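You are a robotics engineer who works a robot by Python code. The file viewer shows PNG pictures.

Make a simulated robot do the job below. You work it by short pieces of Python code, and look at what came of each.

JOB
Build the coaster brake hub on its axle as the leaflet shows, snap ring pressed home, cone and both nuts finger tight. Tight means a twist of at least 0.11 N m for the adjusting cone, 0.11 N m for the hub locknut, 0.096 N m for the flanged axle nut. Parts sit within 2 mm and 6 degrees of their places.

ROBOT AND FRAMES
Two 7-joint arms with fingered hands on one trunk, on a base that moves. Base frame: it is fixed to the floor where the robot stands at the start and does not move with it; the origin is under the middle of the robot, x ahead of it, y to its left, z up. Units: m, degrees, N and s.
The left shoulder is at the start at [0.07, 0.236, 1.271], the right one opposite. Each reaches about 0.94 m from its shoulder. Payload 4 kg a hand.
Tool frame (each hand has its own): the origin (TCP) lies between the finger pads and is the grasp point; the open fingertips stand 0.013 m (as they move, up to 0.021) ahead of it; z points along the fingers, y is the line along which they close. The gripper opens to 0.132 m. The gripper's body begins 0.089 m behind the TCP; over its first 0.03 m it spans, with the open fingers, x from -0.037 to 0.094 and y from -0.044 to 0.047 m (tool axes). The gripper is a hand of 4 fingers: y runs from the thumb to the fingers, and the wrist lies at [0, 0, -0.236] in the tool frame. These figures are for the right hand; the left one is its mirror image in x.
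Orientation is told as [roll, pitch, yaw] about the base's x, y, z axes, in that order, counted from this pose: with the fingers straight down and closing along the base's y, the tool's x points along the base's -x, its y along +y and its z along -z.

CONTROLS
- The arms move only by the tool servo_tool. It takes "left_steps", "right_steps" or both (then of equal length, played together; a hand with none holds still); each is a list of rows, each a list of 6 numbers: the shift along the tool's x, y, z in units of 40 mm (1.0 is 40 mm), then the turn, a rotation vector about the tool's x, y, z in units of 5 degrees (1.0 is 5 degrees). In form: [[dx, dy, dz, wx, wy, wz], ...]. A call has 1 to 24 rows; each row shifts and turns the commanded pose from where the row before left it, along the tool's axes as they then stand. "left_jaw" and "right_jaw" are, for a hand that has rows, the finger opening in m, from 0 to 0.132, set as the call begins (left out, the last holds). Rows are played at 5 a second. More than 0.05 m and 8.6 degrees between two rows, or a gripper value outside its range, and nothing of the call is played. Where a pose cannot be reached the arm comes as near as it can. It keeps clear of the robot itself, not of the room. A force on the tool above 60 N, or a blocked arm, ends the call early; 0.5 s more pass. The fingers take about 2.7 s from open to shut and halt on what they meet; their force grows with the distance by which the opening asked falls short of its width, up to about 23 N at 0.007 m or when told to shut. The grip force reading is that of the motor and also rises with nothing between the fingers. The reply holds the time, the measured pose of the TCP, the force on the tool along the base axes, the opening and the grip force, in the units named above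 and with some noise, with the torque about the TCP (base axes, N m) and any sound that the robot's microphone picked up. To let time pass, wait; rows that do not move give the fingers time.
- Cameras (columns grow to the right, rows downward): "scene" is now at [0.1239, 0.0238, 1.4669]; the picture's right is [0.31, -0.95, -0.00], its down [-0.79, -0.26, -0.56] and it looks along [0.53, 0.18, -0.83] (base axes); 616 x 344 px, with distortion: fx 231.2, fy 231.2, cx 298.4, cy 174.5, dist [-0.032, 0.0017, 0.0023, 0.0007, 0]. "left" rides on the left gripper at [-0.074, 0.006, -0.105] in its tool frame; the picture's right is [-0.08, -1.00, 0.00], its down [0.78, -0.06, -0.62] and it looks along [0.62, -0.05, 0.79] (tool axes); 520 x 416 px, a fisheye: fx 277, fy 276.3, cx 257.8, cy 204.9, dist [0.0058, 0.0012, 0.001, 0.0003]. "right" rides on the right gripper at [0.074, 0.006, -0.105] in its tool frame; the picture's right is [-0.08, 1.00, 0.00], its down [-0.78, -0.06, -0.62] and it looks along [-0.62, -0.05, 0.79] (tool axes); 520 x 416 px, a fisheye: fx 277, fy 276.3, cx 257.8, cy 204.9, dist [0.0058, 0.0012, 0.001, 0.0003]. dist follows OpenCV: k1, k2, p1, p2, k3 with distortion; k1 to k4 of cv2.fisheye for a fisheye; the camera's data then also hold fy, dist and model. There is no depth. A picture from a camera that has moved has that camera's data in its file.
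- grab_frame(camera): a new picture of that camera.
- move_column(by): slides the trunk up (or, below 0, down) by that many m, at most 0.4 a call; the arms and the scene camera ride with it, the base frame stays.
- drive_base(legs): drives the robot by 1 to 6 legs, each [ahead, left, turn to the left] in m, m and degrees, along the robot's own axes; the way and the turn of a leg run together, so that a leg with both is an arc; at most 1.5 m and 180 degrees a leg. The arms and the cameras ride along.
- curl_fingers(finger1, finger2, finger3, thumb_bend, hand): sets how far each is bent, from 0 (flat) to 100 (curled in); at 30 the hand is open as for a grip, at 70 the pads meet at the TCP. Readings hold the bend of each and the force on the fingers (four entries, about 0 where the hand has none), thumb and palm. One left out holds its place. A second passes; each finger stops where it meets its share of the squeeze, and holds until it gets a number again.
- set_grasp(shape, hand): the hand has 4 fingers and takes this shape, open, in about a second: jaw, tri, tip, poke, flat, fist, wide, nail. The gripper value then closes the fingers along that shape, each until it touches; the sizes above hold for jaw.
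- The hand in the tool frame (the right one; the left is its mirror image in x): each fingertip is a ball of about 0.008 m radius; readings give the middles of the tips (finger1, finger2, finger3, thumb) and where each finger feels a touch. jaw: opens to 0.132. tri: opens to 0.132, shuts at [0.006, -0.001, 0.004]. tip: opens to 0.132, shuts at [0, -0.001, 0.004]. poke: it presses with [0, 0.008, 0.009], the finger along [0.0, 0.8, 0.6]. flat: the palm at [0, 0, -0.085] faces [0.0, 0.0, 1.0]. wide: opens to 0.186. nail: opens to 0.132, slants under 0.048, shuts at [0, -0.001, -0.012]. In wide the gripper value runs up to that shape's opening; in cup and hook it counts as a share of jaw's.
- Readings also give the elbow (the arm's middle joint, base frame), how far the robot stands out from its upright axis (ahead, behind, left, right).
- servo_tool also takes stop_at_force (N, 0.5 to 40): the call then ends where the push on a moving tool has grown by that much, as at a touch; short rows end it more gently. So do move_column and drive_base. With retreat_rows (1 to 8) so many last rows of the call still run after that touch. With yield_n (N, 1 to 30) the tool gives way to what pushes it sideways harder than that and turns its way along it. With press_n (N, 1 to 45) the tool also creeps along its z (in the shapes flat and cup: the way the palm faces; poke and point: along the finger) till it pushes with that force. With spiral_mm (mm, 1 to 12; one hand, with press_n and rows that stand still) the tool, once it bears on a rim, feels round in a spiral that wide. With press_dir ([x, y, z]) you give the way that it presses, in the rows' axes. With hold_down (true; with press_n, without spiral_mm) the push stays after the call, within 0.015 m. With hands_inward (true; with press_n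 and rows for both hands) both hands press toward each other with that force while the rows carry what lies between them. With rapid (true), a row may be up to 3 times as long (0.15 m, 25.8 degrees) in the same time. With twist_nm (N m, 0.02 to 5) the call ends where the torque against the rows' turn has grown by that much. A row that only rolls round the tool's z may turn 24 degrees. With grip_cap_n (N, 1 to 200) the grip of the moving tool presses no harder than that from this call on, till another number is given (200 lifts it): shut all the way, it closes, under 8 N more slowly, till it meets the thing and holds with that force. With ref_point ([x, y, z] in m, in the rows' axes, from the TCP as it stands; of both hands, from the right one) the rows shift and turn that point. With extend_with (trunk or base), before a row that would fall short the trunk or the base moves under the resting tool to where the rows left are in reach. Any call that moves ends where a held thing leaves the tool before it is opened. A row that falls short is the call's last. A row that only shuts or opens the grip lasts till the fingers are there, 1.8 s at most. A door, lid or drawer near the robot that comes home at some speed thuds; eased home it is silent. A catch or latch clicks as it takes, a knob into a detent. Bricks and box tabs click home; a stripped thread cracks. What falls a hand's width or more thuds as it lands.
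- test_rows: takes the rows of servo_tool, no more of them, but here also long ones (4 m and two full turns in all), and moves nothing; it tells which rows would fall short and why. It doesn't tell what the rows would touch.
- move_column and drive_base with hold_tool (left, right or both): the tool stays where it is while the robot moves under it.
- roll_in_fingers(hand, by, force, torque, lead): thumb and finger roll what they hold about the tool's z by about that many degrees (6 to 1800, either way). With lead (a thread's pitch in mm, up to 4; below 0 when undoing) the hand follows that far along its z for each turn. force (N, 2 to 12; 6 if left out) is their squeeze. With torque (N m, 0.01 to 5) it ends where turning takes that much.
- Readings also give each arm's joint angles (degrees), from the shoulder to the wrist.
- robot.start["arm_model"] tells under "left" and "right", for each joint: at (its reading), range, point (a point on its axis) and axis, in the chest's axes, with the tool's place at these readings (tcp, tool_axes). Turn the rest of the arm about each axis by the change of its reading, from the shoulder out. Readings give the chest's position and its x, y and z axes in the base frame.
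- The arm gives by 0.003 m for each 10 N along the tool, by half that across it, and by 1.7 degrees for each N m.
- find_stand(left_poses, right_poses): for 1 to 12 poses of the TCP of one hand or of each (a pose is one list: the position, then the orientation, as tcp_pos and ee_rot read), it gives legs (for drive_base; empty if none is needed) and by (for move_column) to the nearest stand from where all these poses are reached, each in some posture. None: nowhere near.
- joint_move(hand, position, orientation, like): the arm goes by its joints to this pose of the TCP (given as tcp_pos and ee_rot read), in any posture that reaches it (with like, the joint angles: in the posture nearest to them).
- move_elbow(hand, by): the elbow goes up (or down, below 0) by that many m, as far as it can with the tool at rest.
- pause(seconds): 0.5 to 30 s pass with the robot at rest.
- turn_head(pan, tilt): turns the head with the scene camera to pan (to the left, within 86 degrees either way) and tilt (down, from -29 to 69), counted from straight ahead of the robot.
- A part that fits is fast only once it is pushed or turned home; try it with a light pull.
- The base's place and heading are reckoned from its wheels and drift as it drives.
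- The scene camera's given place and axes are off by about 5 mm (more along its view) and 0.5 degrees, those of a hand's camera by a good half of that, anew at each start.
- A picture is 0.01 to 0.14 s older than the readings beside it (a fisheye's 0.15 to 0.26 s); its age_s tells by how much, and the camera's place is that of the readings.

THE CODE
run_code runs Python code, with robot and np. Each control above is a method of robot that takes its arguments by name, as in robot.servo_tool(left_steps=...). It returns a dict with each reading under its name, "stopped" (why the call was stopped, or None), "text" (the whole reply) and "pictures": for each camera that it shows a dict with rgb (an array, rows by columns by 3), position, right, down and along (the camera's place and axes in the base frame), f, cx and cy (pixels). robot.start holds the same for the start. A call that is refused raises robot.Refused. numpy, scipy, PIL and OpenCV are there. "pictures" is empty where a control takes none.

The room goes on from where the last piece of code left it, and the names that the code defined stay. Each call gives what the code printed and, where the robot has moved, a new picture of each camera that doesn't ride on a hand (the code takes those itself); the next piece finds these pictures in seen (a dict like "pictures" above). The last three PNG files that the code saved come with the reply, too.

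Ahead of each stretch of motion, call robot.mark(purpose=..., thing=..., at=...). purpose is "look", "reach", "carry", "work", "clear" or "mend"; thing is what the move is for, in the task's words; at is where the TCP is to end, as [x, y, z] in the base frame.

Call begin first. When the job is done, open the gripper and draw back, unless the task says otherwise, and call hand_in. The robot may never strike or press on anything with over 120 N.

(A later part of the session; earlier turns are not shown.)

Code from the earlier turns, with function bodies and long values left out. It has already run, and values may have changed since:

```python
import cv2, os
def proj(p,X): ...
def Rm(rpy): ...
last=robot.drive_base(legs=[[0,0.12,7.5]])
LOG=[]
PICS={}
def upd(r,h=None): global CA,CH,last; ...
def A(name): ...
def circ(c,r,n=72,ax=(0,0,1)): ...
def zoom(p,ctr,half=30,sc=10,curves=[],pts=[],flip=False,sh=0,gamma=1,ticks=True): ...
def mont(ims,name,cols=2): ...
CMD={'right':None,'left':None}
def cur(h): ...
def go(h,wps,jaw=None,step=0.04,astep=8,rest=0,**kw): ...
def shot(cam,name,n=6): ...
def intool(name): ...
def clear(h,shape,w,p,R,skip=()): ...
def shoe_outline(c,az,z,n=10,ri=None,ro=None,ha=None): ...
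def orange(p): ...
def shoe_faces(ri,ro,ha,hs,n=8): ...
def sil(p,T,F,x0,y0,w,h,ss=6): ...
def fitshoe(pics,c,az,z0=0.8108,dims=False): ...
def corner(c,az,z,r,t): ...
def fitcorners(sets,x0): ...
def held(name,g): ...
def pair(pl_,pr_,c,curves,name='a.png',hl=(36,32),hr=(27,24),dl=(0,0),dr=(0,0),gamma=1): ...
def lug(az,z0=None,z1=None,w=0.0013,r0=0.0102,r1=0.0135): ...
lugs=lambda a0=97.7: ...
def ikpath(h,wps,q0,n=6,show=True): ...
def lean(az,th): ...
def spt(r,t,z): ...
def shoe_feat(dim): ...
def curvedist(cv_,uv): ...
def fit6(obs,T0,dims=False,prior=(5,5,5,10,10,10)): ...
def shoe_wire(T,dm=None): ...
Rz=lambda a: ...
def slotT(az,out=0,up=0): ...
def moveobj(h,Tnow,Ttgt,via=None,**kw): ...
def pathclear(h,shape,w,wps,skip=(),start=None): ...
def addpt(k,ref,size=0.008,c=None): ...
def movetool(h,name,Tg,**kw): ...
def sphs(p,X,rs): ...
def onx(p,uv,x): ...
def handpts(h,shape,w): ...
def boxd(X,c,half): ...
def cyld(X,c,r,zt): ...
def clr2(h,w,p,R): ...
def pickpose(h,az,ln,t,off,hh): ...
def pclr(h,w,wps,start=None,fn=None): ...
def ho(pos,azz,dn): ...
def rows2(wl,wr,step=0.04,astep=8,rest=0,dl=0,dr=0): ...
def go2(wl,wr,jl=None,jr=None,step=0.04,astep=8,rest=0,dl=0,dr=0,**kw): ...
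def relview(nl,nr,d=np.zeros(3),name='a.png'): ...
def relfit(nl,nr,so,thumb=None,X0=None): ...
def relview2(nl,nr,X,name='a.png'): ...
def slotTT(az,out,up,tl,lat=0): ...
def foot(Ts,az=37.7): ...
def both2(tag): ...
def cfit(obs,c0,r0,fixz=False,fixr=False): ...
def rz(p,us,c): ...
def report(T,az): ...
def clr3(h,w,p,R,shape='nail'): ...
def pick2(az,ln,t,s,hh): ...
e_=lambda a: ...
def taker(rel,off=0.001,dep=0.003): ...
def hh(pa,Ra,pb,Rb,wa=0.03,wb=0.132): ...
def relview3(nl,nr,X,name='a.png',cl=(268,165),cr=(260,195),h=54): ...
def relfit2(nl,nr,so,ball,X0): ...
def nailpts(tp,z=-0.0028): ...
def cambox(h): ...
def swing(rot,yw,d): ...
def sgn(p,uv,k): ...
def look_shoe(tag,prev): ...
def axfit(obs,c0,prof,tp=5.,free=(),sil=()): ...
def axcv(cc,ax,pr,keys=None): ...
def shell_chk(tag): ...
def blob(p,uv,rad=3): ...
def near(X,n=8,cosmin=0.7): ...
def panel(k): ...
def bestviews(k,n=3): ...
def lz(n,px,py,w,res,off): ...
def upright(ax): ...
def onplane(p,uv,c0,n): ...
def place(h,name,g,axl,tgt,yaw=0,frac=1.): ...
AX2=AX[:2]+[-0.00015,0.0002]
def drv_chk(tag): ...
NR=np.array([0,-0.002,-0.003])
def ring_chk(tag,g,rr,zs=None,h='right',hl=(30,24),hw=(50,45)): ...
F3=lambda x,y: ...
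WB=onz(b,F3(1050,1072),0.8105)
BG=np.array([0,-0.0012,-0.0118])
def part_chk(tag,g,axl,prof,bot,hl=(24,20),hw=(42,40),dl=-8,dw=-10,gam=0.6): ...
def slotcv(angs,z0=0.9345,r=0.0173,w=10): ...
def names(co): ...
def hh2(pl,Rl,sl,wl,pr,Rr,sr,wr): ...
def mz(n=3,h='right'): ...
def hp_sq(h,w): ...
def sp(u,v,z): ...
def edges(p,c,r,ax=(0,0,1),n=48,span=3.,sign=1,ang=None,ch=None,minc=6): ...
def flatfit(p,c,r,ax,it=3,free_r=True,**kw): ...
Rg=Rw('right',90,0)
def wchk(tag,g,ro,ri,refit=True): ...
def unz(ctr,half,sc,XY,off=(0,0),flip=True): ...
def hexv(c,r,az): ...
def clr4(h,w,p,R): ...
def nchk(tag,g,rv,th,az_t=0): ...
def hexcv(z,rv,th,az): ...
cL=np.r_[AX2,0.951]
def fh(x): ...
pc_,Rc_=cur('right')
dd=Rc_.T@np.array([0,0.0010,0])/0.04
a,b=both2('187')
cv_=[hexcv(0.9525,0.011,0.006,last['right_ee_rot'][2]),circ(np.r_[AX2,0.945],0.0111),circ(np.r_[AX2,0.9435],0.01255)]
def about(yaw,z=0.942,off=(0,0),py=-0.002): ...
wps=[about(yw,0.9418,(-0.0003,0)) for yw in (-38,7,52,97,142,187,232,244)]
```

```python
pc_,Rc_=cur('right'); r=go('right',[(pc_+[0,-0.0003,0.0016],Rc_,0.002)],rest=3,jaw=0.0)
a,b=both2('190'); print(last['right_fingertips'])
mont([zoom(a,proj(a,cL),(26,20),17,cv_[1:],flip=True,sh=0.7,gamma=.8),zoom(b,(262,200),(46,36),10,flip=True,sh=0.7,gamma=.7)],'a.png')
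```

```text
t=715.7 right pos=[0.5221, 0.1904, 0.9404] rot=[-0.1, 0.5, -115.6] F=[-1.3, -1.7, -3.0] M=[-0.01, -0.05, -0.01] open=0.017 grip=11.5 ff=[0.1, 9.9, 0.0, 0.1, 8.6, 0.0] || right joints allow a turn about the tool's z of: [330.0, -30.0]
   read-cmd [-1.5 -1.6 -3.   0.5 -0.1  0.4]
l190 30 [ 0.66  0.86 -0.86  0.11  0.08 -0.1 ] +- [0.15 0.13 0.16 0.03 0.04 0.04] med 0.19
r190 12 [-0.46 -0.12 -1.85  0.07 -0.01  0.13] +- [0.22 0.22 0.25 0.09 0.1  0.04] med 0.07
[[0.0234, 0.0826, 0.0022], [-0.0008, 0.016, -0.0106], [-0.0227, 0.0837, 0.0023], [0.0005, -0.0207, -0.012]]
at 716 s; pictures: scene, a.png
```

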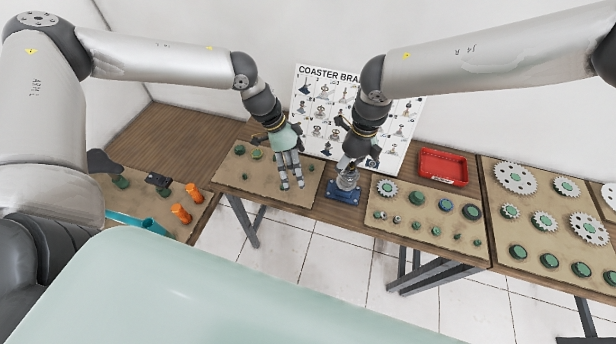

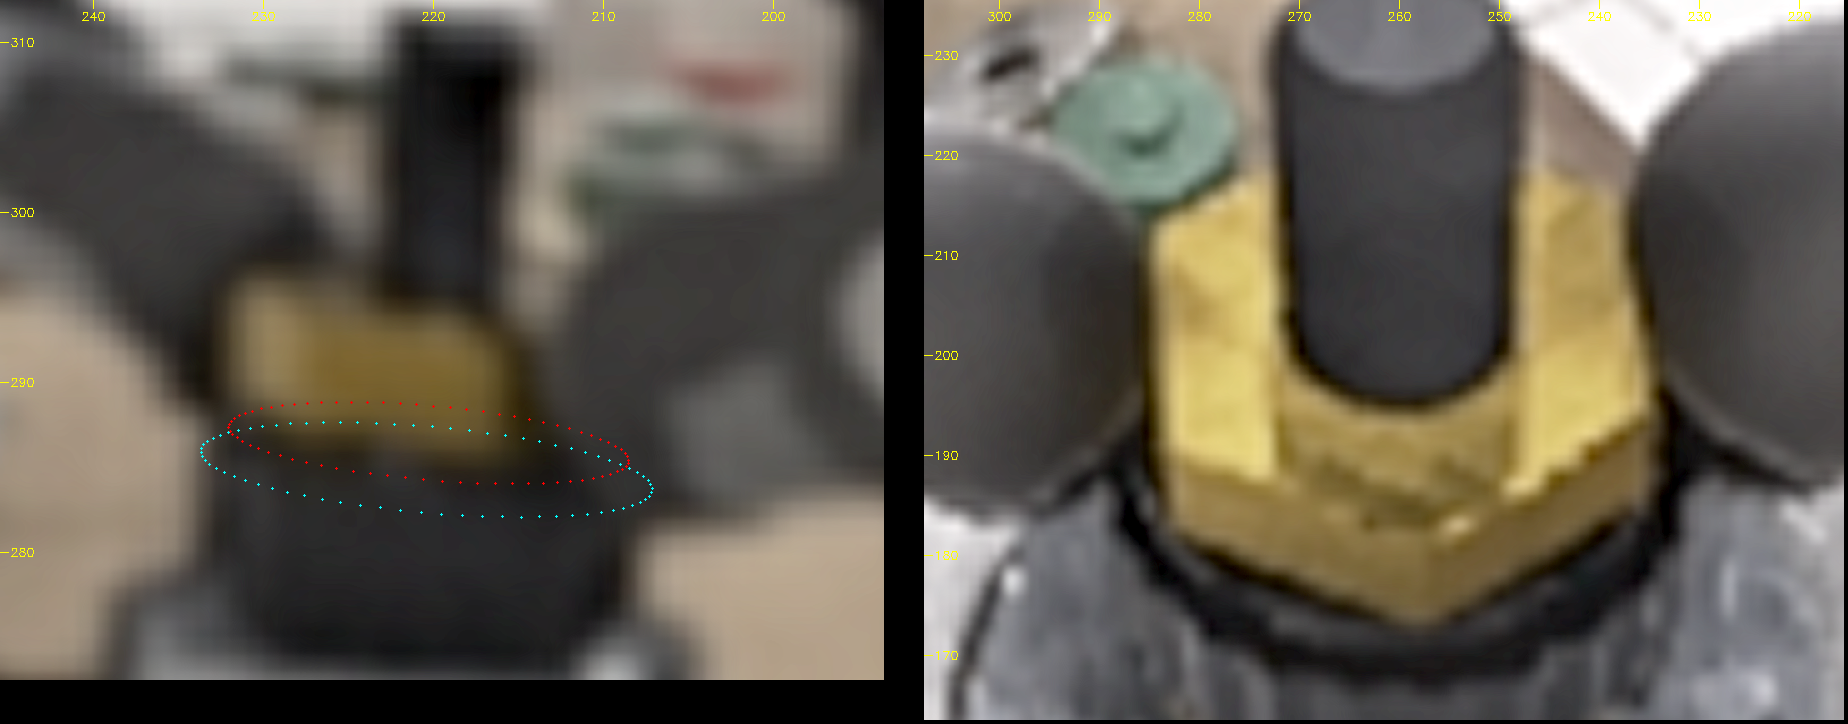

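```python
pc_,Rc_=cur('right'); r=go('right',[(pc_+[0,0,0.0003],Rc_,0.002)],rest=2,jaw=0.023)
if r['right_tcp_pos'][2]<0.9421:
    pc_,Rc_=cur('right'); r=go('right',[(pc_+[0,0,0.9426-r['right_tcp_pos'][2]],Rc_,0.002)],rest=1)
r=upd(robot.servo_tool(right_steps=[[0.]*6]*3,right_jaw=0.0,grip_cap_n=12),'right')
a,b=both2('191'); print(last['right_fingertips'],held('r191',BG).round(4))
mont([zoom(a,proj(a,cL),(26,20),17,cv_[1:],flip=True,sh=0.7,gamma=.8),zoom(b,(262,200),(46,36),10,flip=True,sh=0.7,gamma=.7)],'a.png')
```

```text
t=717.3 right pos=[0.5229, 0.192, 0.9408] rot=[-0.1, 0.5, -115.6] F=[0.6, 0.0, 0.2] M=[0.02, 0.03, 0.01] open=0.023 grip=0.0 ff=[0.0, 0.0, 0.0, 0.1, 0.0, 0.1] || right joints allow a turn about the tool's z of: [330.0, -30.0]
   read-cmd [-0.7  0.  -2.9  0.5 -0.1  0.4]
t=717.9 right pos=[0.5231, 0.1903, 0.9447] rot=[-0.1, 0.5, -115.6] F=[0.5, -0.6, 0.0] M=[0.02, 0.01, 0.0] open=0.0227 grip=0.1 ff=[0.0, 0.0, 0.0, 0.0, 0.0, 0.0] || right joints allow a turn about the tool's z of: [330.0, -30.0]
   read-cmd [-0.5 -1.7 -0.8  0.5 -0.1  0.4]
t=719.6 right pos=[0.5244, 0.1908, 0.9429] rot=[-0.1, 0.5, -115.6] F=[0.1, -0.2, 1.7] M=[0.0, 0.0, 0.02] open=0.0129 grip=12.0 ff=[0.1, 9.8, 0.0, 0.0, 9.4, 0.0] || right joints allow a turn about the tool's z of: [330.0, -30.0]
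l191 29 [ 0.59  0.85 -0.97  0.1   0.03 -0.12] +- [0.15 0.13 0.17 0.03 0.04 0.04] med 0.15
r191 12 [-1.   -0.16 -0.56  0.13 -0.08  0.17] +- [0.23 0.23 0.25 0.09 0.1  0.04] med 0.11
[[0.0223, 0.089, -0.0008], [0.0, 0.0136, -0.011], [-0.0232, 0.0891, -0.0018], [-0.0002, -0.0167, -0.0125]] [0.5215 0.1918 0.9559]
at 720 s; pictures: scene, a.png
```

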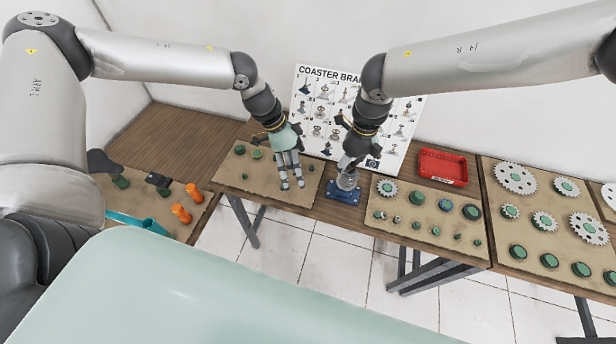

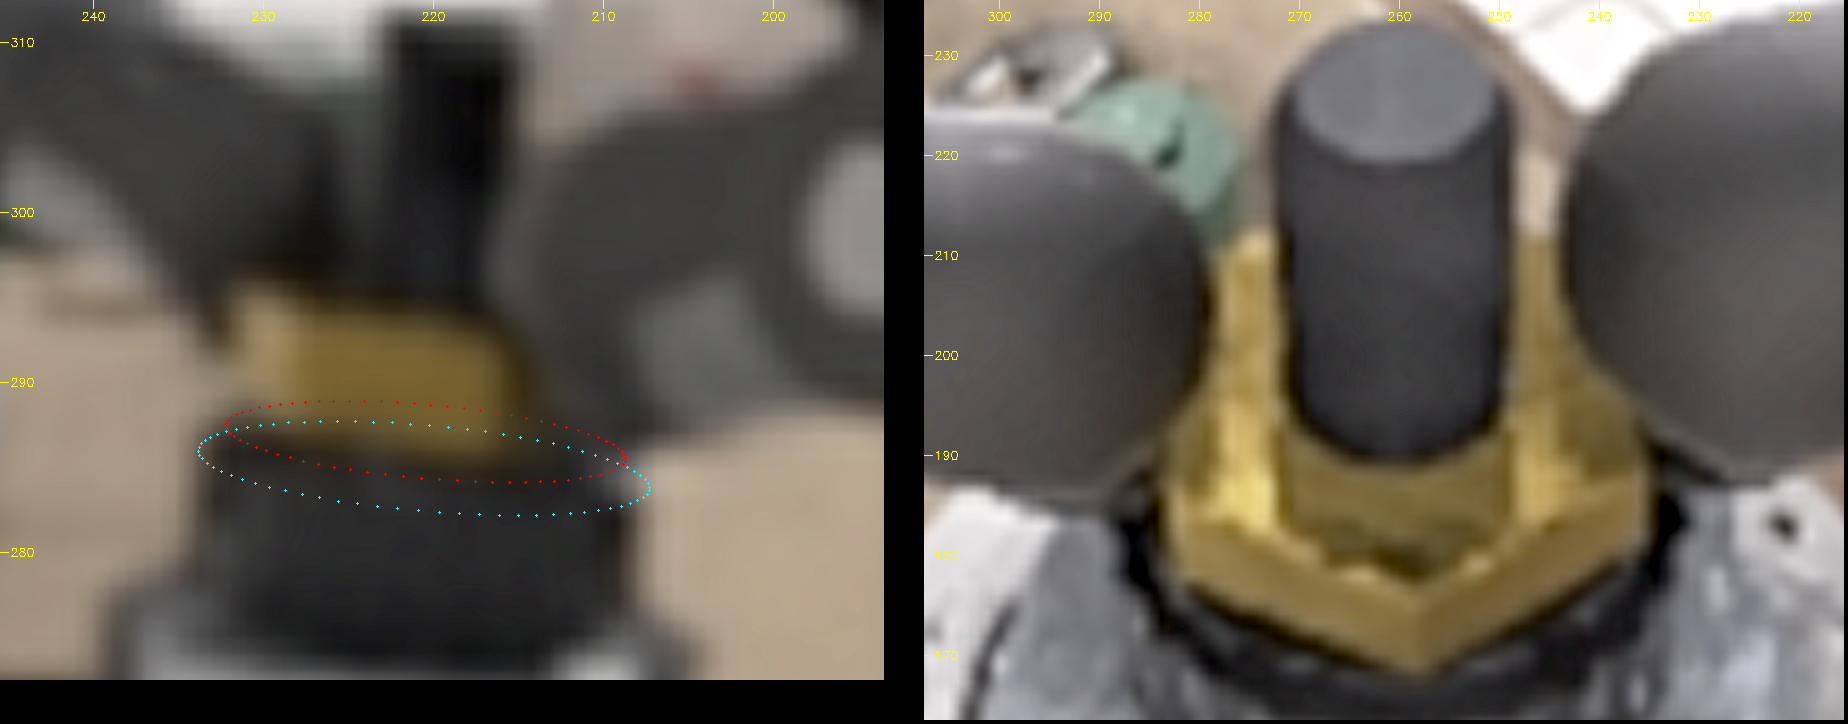

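```python
r=upd(robot.servo_tool(right_steps=[[0,0,0.0004/0.04,0,0,0.8]]*2+[[0,0,0.0003/0.04,0,0,2.0]]*5+[[0,0,0.00002/0.04,0,0,2.0]]*17,twist_nm=0.12,ref_point=[0,-0.002,0]),'right'); CMD['right']=None
mz(2)
a,b=both2('192'); print('balls',held('r192',BG).round(4),last['right_fingertips'])
cv_=[hexcv(0.952,0.011,0.006,last['right_ee_rot'][2]),circ(np.r_[AX2,0.945],0.0111),circ(np.r_[AX2,0.9435],0.01255)]
mont([zoom(a,proj(a,cL),(26,20),17,cv_,flip=True,sh=0.7,gamma=.8),zoom(b,proj(b,cL),(46,36),10,cv_,flip=True,sh=0.7,gamma=.7)],'a.png')
```

```text
t=723.6 right pos=[0.52, 0.1941, 0.9454] rot=[-0.4, -0.4, 96.5] F=[1.2, 0.7, 1.8] M=[0.0, -0.02, -0.01] open=0.013 grip=11.9 ff=[0.1, 9.2, 0.0, 0.1, 11.6, 0.0] STOPPED: stopped in row 18 (right hand): the torque grew by the amount asked; the commanded pose is now the measured one || right joints allow a turn about the tool's z of: [180.0, -180.0] | stopped in row 18 (right hand): the torque grew by the amount asked; the commanded pose is now the measured one
Mz [0.04, 0.04] 0.04 F [2.48, -0.45, 1.55]
l192 30 [ 0.53  0.83 -0.86  0.1   0.07 -0.09] +- [0.15 0.13 0.16 0.03 0.04 0.04] med 0.18
r192 22 [-0.26 -0.21 -0.15 -0.17  0.09  0.06] +- [0.15 0.19 0.23 0.06 0.08 0.05] med 0.09
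balls [0.5215 0.1934 0.9569] [[0.024, 0.0769, 0.0041], [-0.0002, 0.0128, -0.0111], [-0.0236, 0.0784, 0.0031], [0.0002, -0.019, -0.0133]]
at 725 s; pictures: scene, a.png
```

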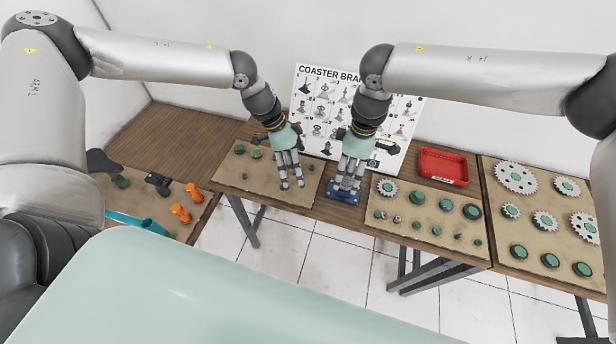

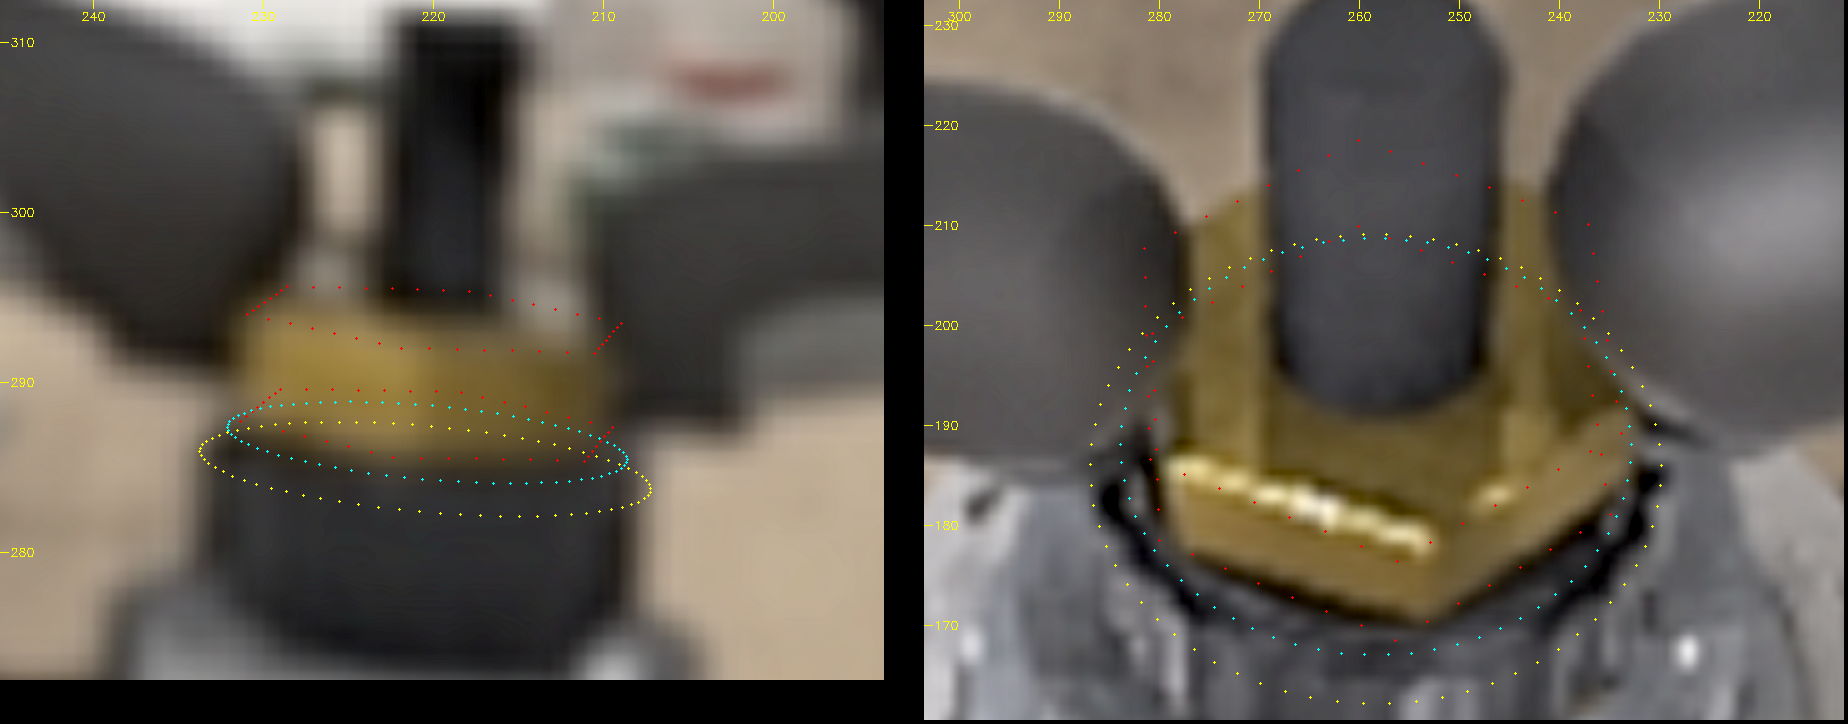

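```python
r=upd(robot.servo_tool(right_steps=[[0,0,0.0002/0.04,0,0,0.0]]*2+[[0,0,0,0,0,0.4]]*20,right_jaw=0.0,grip_cap_n=19,twist_nm=0.15,ref_point=[0,-0.002,0]),'right'); CMD['right']=None
mz(3)
a,b=both2('193'); print('balls',held('r193',BG).round(4),last['right_fingertips'])
cv_=[hexcv(0.952,0.011,0.006,last['right_ee_rot'][2]),circ(np.r_[AX2,0.945],0.0111),circ(np.r_[AX2,0.9435],0.01255)]
mont([zoom(a,proj(a,cL),(26,20),17,cv_,flip=True,sh=0.7,gamma=.8),zoom(b,proj(b,cL),(46,36),10,cv_,flip=True,sh=0.7,gamma=.7)],'a.png')
```

```text
t=726.0 right pos=[0.5205, 0.1943, 0.9459] rot=[-0.5, -0.5, 94.9] F=[0.9, -1.3, 1.0] M=[0.02, -0.02, 0.11] open=0.0116 grip=18.7 ff=[0.0, 15.1, 0.0, 0.1, 16.5, 0.0] STOPPED: stopped in row 5 (right hand): the torque grew by the amount asked; the commanded pose is now the measured one || right joints allow a turn about the tool's z of: [180.0, -180.0] | stopped in row 5 (right hand): the torque grew by the amount asked; the commanded pose is now the measured one
Mz [0.05, 0.05, 0.05] 0.05 F [0.66, -2.09, 0.33]
l193 30 [ 0.56  0.76 -0.91  0.1   0.05 -0.09] +- [0.16 0.13 0.16 0.03 0.04 0.04] med 0.18
r193 23 [ 0.15 -0.38  0.07 -0.22  0.23  0.15] +- [0.13 0.15 0.19 0.05 0.06 0.04] med 0.10
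balls [0.5221 0.1932 0.9575] [[0.024, 0.0769, 0.0041], [0.0003, 0.013, -0.0103], [-0.0236, 0.0784, 0.0031], [-0.0002, -0.0181, -0.0111]]
at 728 s; pictures: scene, a.png
```

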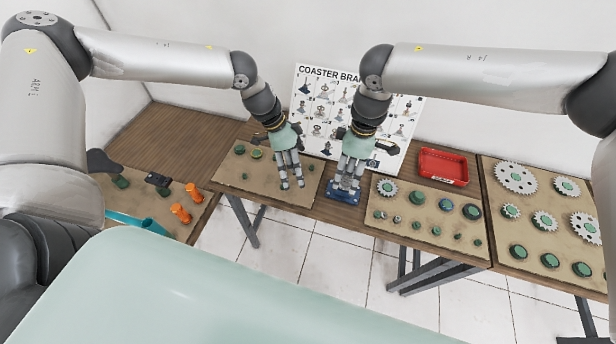

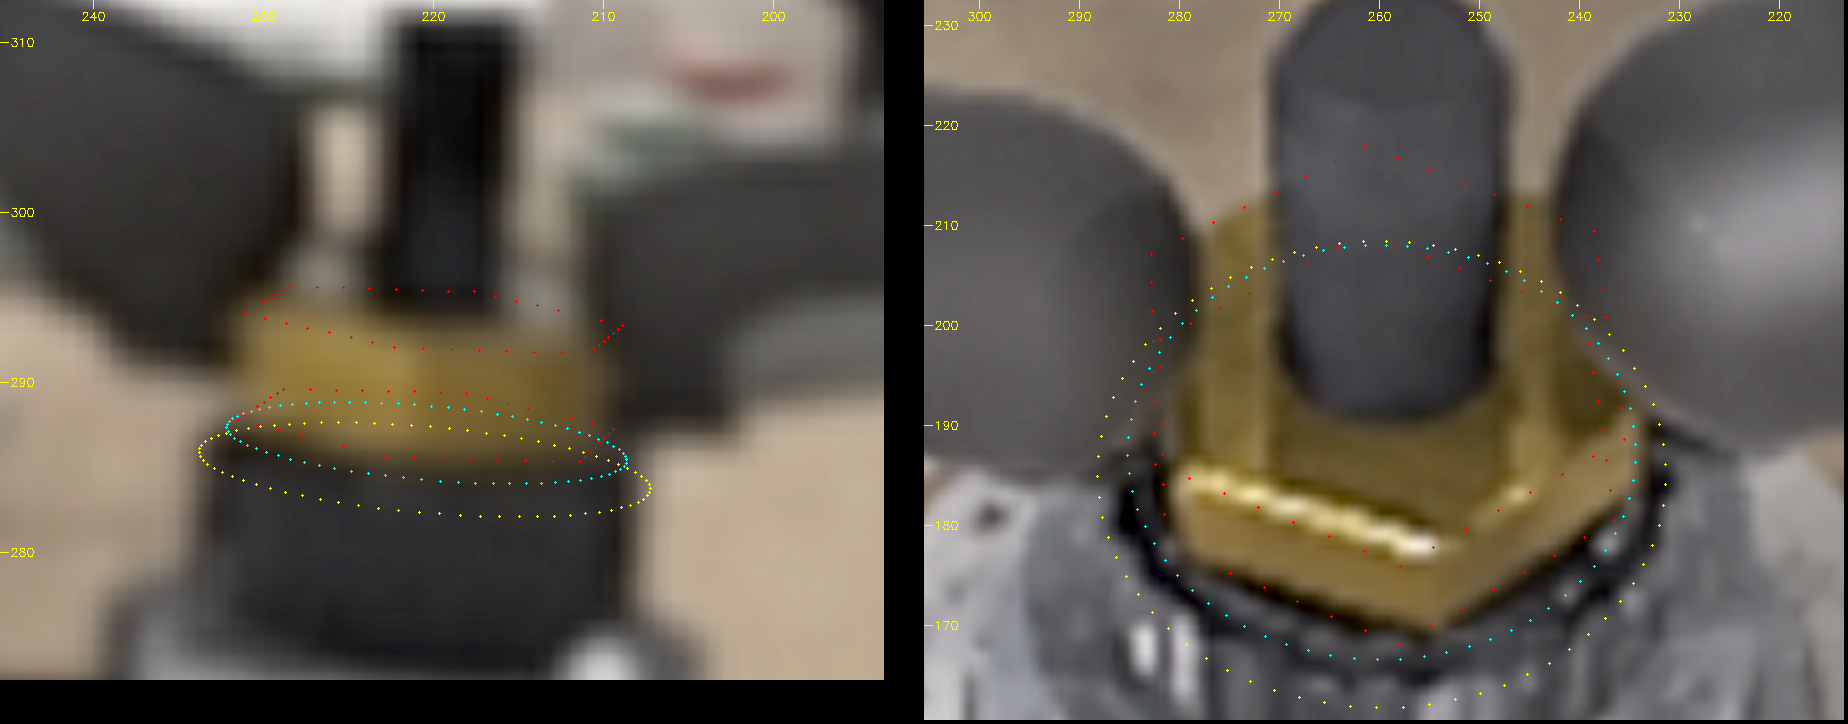

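```python
for i in range(4):
    r=upd(robot.servo_tool(right_steps=[[0,0,0,0,0,0.3]]*2+[[0.]*6],ref_point=[0,-0.002,0]),'right')
    m_=(mz(1)+r['right_moment'][2])/2
    if m_>0.165 or r['stopped']: break
mz(2); CMD['right']=None
a,b=both2('194')
cv_=[hexcv(0.952,0.011,0.006,last['right_ee_rot'][2]),circ(np.r_[AX2,0.945],0.0111),circ(np.r_[AX2,0.9435],0.01255)]
mont([zoom(a,proj(a,cL),(26,20),17,cv_,flip=True,sh=0.7,gamma=.8),zoom(b,proj(b,cL),(46,36),10,cv_,flip=True,sh=0.7,gamma=.7)],'a.png')
```

```text
t=728.2 right pos=[0.5205, 0.1938, 0.9461] rot=[-0.4, -0.5, 92.3] F=[-0.6, -1.0, -0.1] M=[0.04, 0.05, 0.18] open=0.0112 grip=19.0 ff=[0.1, 16.1, 0.0, 0.1, 15.6, 0.1] || right joints allow a turn about the tool's z of: [180.0, -190.0]
Mz [0.22] 0.22 F [-1.0, 0.01, 0.11]
Mz [0.18, 0.2] 0.19 F [-1.44, 0.68, -0.03]
l194 29 [ 0.57  0.86 -1.03  0.08  0.02 -0.1 ] +- [0.16 0.13 0.18 0.03 0.04 0.04] med 0.15
r194 22 [ 0.04 -0.49 -0.17 -0.09  0.21  0.1 ] +- [0.13 0.14 0.17 0.05 0.06 0.04] med 0.11
at 730 s; pictures: scene, a.png
```

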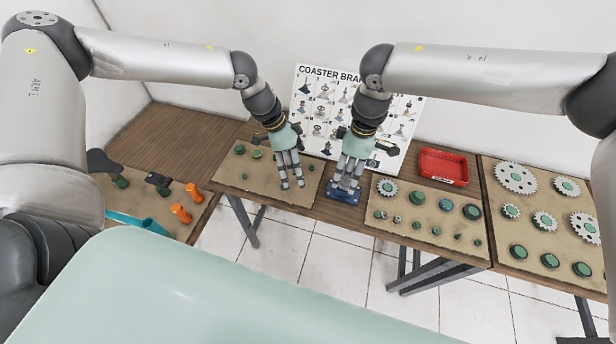

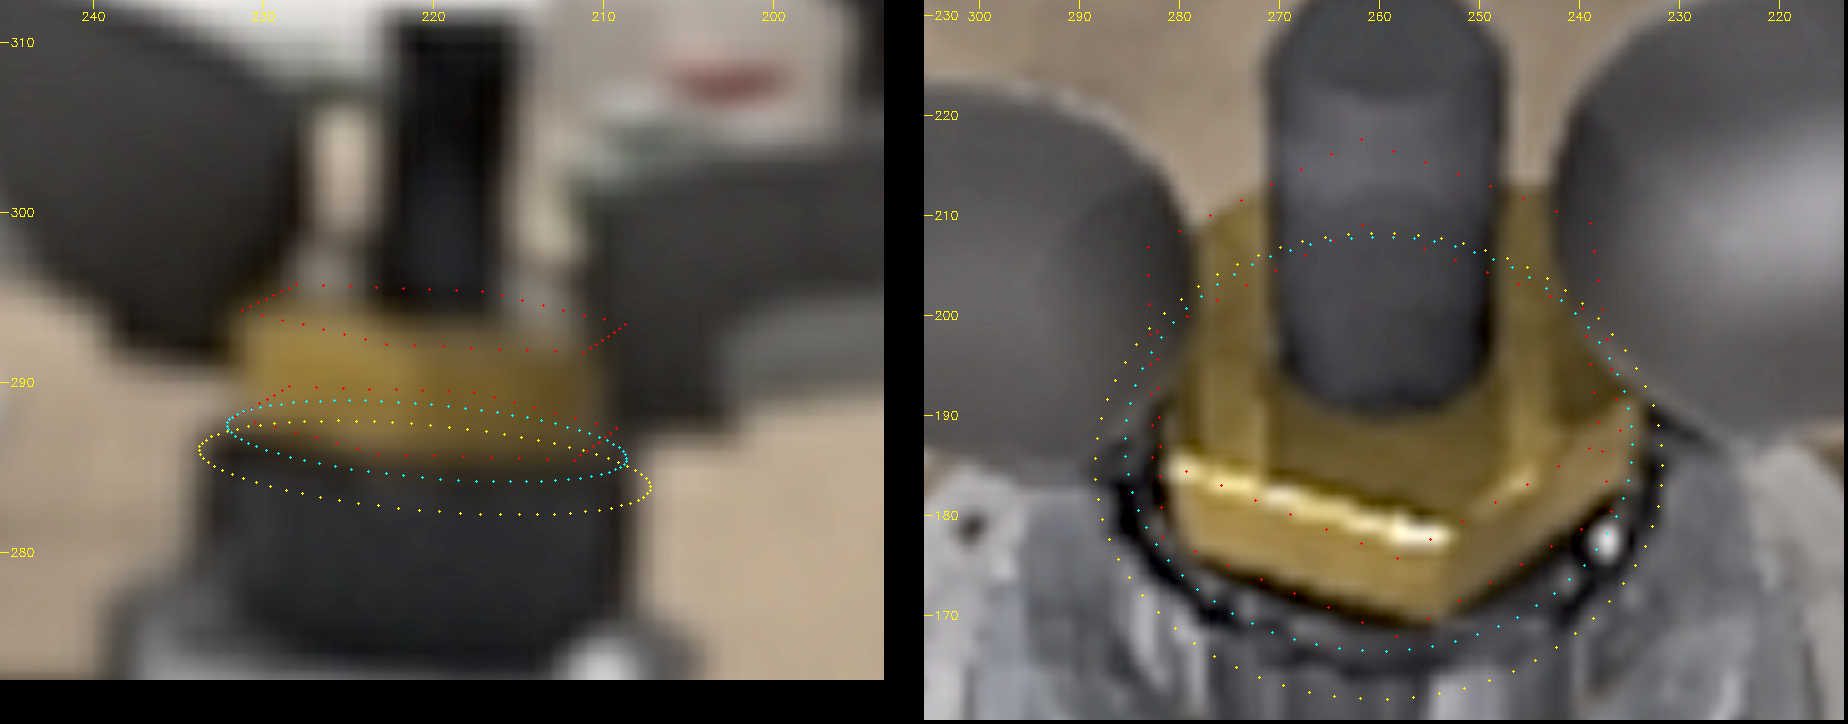

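```python
seen_=set()
for L_ in LOG:
    for h in ('left','right'):
        if L_.get(h+'_shape')=='nail' and 0.034<L_[h+'_opening']<0.1:
            k=(h,round(L_[h+'_opening'],3))
            if k not in seen_: seen_.add(k); print(L_['t'],h,L_[h+'_opening'],L_[h+'_fingertips'][1],L_[h+'_fingertips'][3],L_[h+'_finger forces'])
# hand-relative pictures r167/r168 pinned to the map by the washer
def pin(name,u_tool,world):
    p=dict(PICS[name]); L_R=p['Rt']; q=intool(name); t=np.array(world)-L_R@np.array(u_tool)
    p['position']=L_R@q['position']+t; p['right']=L_R@q['right']; p['down']=L_R@q['down']; p['along']=L_R@q['along']; return p
p67=pin('r167',[-0.00508,-0.00047,0.0235],WB); p68=pin('r168',[0.00045,-0.00397,0.0006],WB)
views=[A('r151'),A('r152'),p67,p68]
for z in (0.823,0.825,0.827):
    print(z)
    for p in views: flatfit(p,[0.619,-0.202,z],0.026,(0,0,1),span=5,sign=1,minc=4)
cvs=[circ([0.619,-0.202,0.825],0.026),circ([0.619,-0.202,0.825],0.0175)]
mont([zoom(p,proj(p,[0.619,-0.202,0.822]),(62,52),7,cvs,flip=True,sh=.5,gamma=.7) for p in views],'a.png')
```

```text
53.0 left 0.0342 [-0.0001, 0.0268, -0.0116] [0.0006, -0.0255, -0.0113] [0.0, 1.9, 0.1, 0.1, 0.1, 0.0]
182.9 right 0.0358 [-0.0005, 0.0263, -0.0108] [-0.0004, -0.0285, -0.0123] [0.0, 0.0, 0.0, 0.0, 0.1, 0.0]
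213.4 right 0.0988 [-0.0003, 0.0581, 0.0056] [0.0001, -0.0604, 0.0042] [0.0, 0.1, 0.0, 0.0, 0.1, 0.1]
320.6 right 0.0996 [-0.0004, 0.0574, 0.0063] [-0.0002, -0.0597, 0.0034] [0.0, 0.1, 0.0, 0.1, 0.1, 0.1]
358.4 left 0.0436 [0.0001, 0.0305, -0.0111] [0.0002, -0.0319, -0.0133] [0.1, 0.0, 0.0, 0.0, 0.0, 0.0]
361.6 left 0.0349 [-0.0001, 0.0252, -0.0113] [-0.0007, -0.0285, -0.0134] [0.0, 4.0, 0.0, 0.1, 4.7, 0.0]
372.7 left 0.0428 [0.0007, 0.0302, -0.0116] [0.0002, -0.0308, -0.0122] [0.0, 0.0, 0.0, 0.0, 0.0, 0.0]
0.823
flatfit [ 620.9  -201.39  823.  ] r 27.28 46 rms 0.63
flatfit [ 621.54 -201.62  823.  ] r 27.49 37 rms 0.64
flatfit [ 621.64 -201.48  823.  ] r 27.59 48 rms 0.59
flatfit [ 621.46 -201.55  823.  ] r 27.67 48 rms 0.57
0.825
flatfit [ 619.35 -201.89  825.  ] r 26.85 46 rms 0.61
flatfit [ 619.37 -202.29  825.  ] r 26.90 37 rms 0.62
flatfit [ 619.26 -201.8   825.  ] r 27.09 48 rms 0.58
flatfit [ 618.58 -201.84  825.  ] r 27.04 48 rms 0.56
0.827
flatfit [ 617.81 -202.4   827.  ] r 26.42 46 rms 0.61
flatfit [ 617.19 -202.96  827.  ] r 26.31 37 rms 0.60
flatfit [ 616.9  -202.13  827.  ] r 26.59 48 rms 0.57
flatfit [ 615.72 -202.15  827.  ] r 26.40 48 rms 0.55
at 730 s; pictures: a.png
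```

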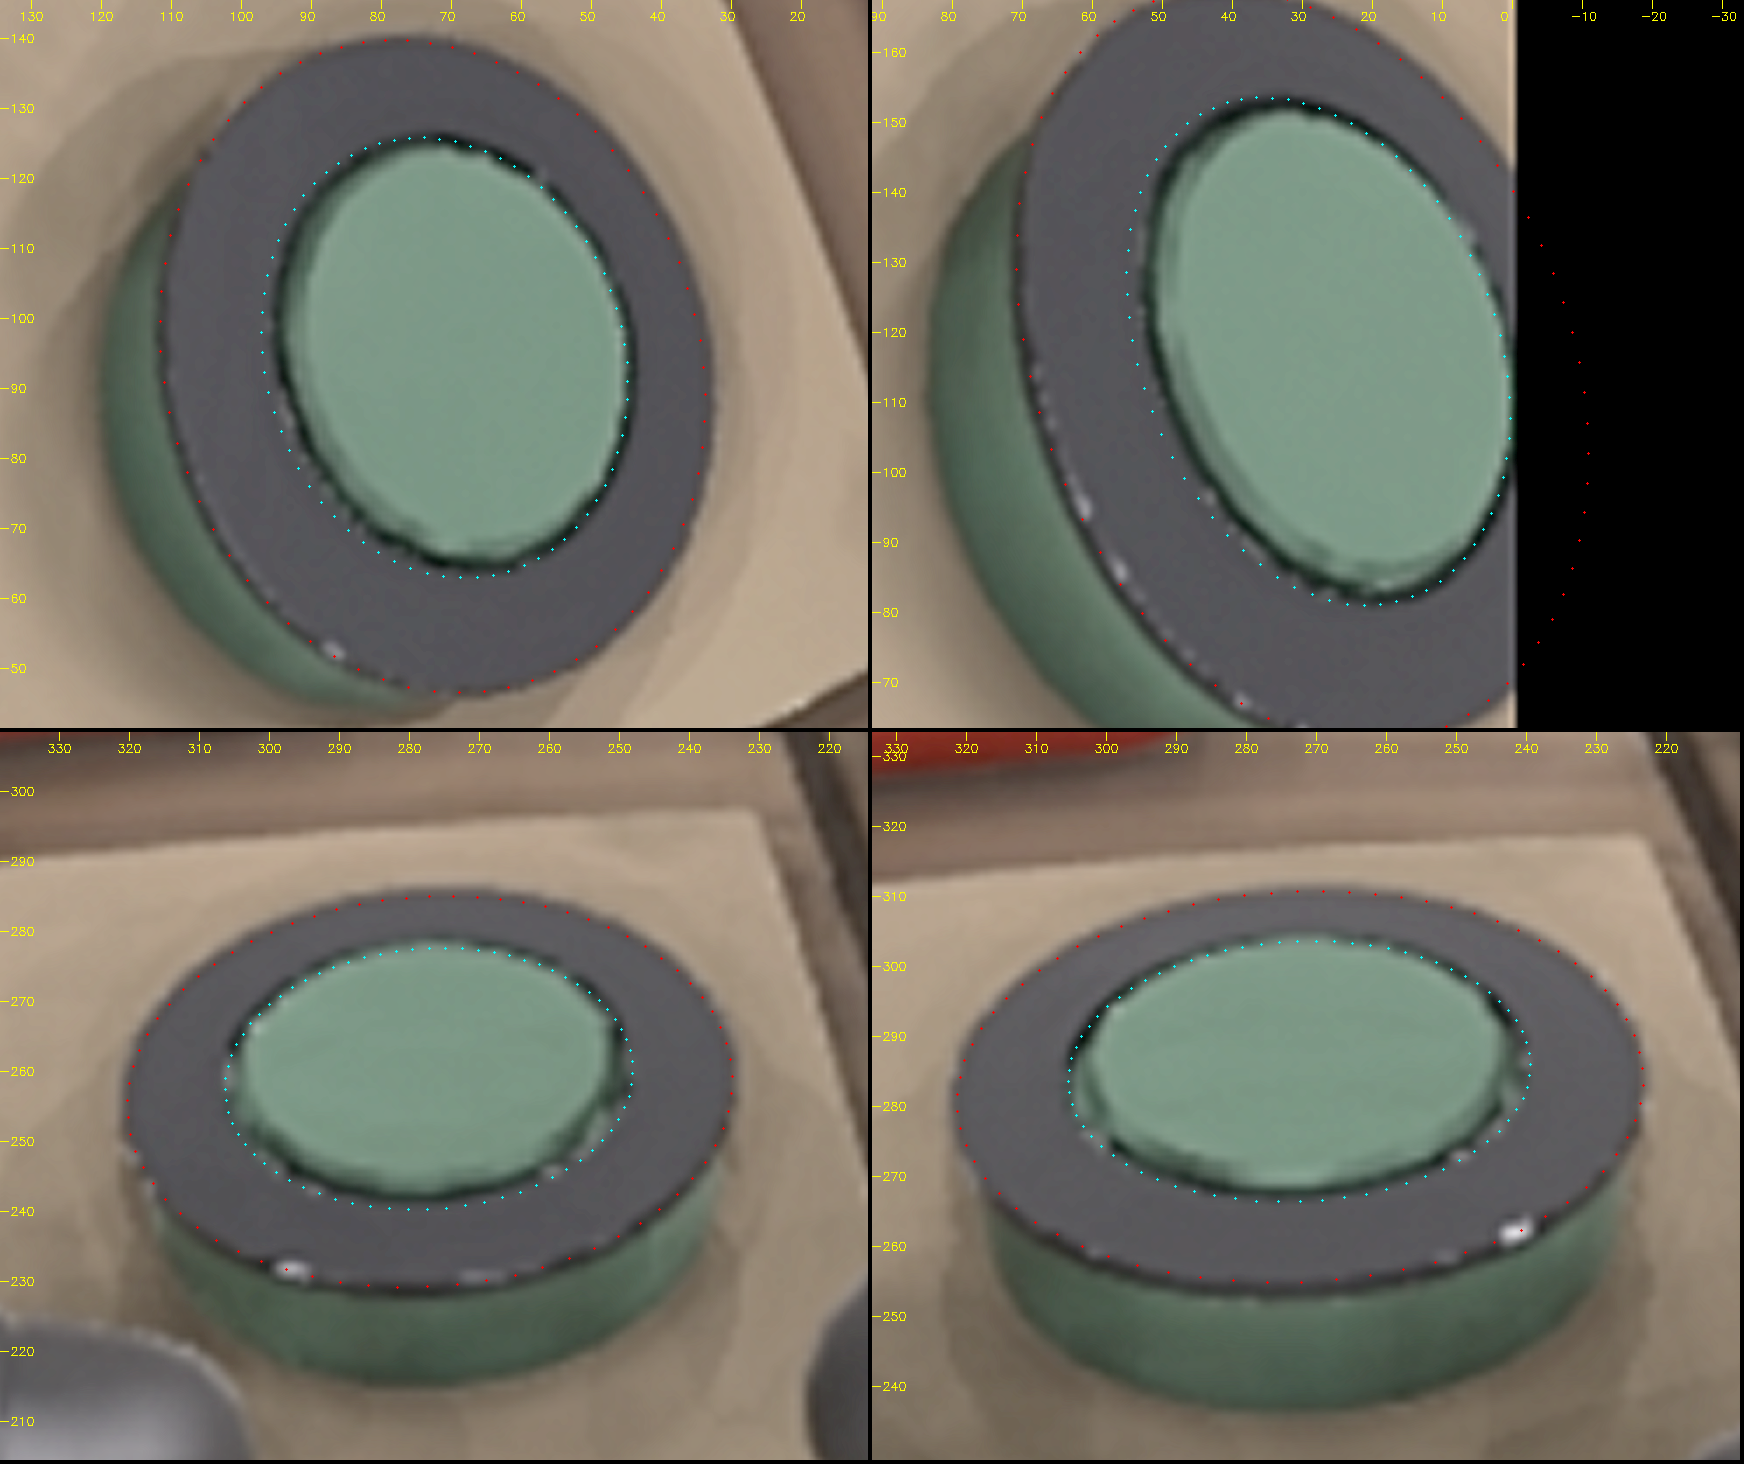

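```python
CP=np.array([0.6205,-0.2017,0.824]); RC=Rm([0,0,102]); pC=CP+[0,0,0.014]-RC@NR
pc_,Rc_=cur('right')
robot.mark(purpose='clear',thing='hub locknut',at=[float(v) for v in pc_+[0.003,-0.03,0.014]])
r=upd(robot.servo_tool(right_steps=[[0.]*6]*2,right_jaw=0.028),'right')
go('right',[(pc_+[0,0,0.010],Rc_,0.006),(pc_+[0.003,-0.03,0.014],Rg,0.02)])
robot.mark(purpose='reach',thing='dust cap',at=[float(v) for v in pC-[0,0,0.0155]])
go('right',[(np.array([0.57,-0.03,0.93]),Rg),(pC+[-0.004,0.015,0.03],RC),(pC,RC,0.012)],jaw=0.052,rest=2)
print(last['right_fingertips'])
a,b=both2('195'); q=intool('r195'); zt=last['right_tcp_pos'][2]-CP[2]
cC,rC=flatfit(q,[0,-0.002,zt],0.0268,(0,0,1),span=6,minc=4,ang=lambda u:abs(u[0]-258)<42)
mont([np.ascontiguousarray(cv2.resize(PICS['r195']['rgb'][::-1,::-1],None,fx=2,fy=2,interpolation=cv2.INTER_CUBIC)),zoom(q,(258,190),(100,70),5,[circ(cC,rC)],flip=True,sh=.5,gamma=.7)],'a.png',cols=1)
mont([zoom(a,proj(a,cL),(36,30),14,[circ(np.r_[AX2,0.952],0.0096),circ(np.r_[AX2,0.9455],0.0111),circ(np.r_[AX2,0.9435],0.01255),circ(np.r_[AX2,0.9228],0.0208)],flip=True,sh=0.7,gamma=.7)],'b.png',cols=1)
```

```text
t=731.4 right pos=[0.5201, 0.1932, 0.9445] rot=[-0.5, -0.3, 91.9] F=[-0.2, -0.2, 0.3] M=[-0.01, 0.02, -0.04] open=0.0289 grip=0.0 ff=[0.0, 0.0, 0.0, 0.0, 0.0, 0.0] || right joints allow a turn about the tool's z of: [180.0, -190.0]
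t=732.7 right pos=[0.5238, 0.1642, 0.9591] rot=[0.0, -0.2, 97.7] F=[-0.5, 1.2, 0.1] M=[0.02, 0.01, -0.01] open=0.0289 grip=0.0 ff=[0.1, 0.0, 0.1, 0.0, 0.0, 0.1] || right joints allow a turn about the tool's z of: [180.0, -180.0]
   read-cmd [ 0.2  0.4 -1.   0.2  0.  -0. ]
t=736.5 right pos=[0.6215, -0.2024, 0.8353] rot=[-0.2, -0.3, 102.1] F=[0.0, 0.3, 0.4] M=[0.01, 0.01, 0.02] open=0.0513 grip=0.0 ff=[0.0, 0.1, 0.0, 0.1, 0.0, 0.0] || right joints allow a turn about the tool's z of: [250.0, -110.0]
   read-cmd [ 3.  -0.3  0.3  0.3 -0.1  0.1]
[[0.0228, 0.1016, -0.0122], [0.0001, 0.0327, -0.0083], [-0.0231, 0.1016, -0.0113], [0.0006, -0.0351, -0.0107]]
l195 30 [ 0.6  -0.03 -1.71  0.11  0.02 -0.09] +- [0.15 0.13 0.17 0.03 0.04 0.04] med 0.15
no features
flatfit [-0.07 -2.68 11.3 ] r 26.96 23 rms 0.87
at 737 s; pictures: scene, a.png, b.png
```

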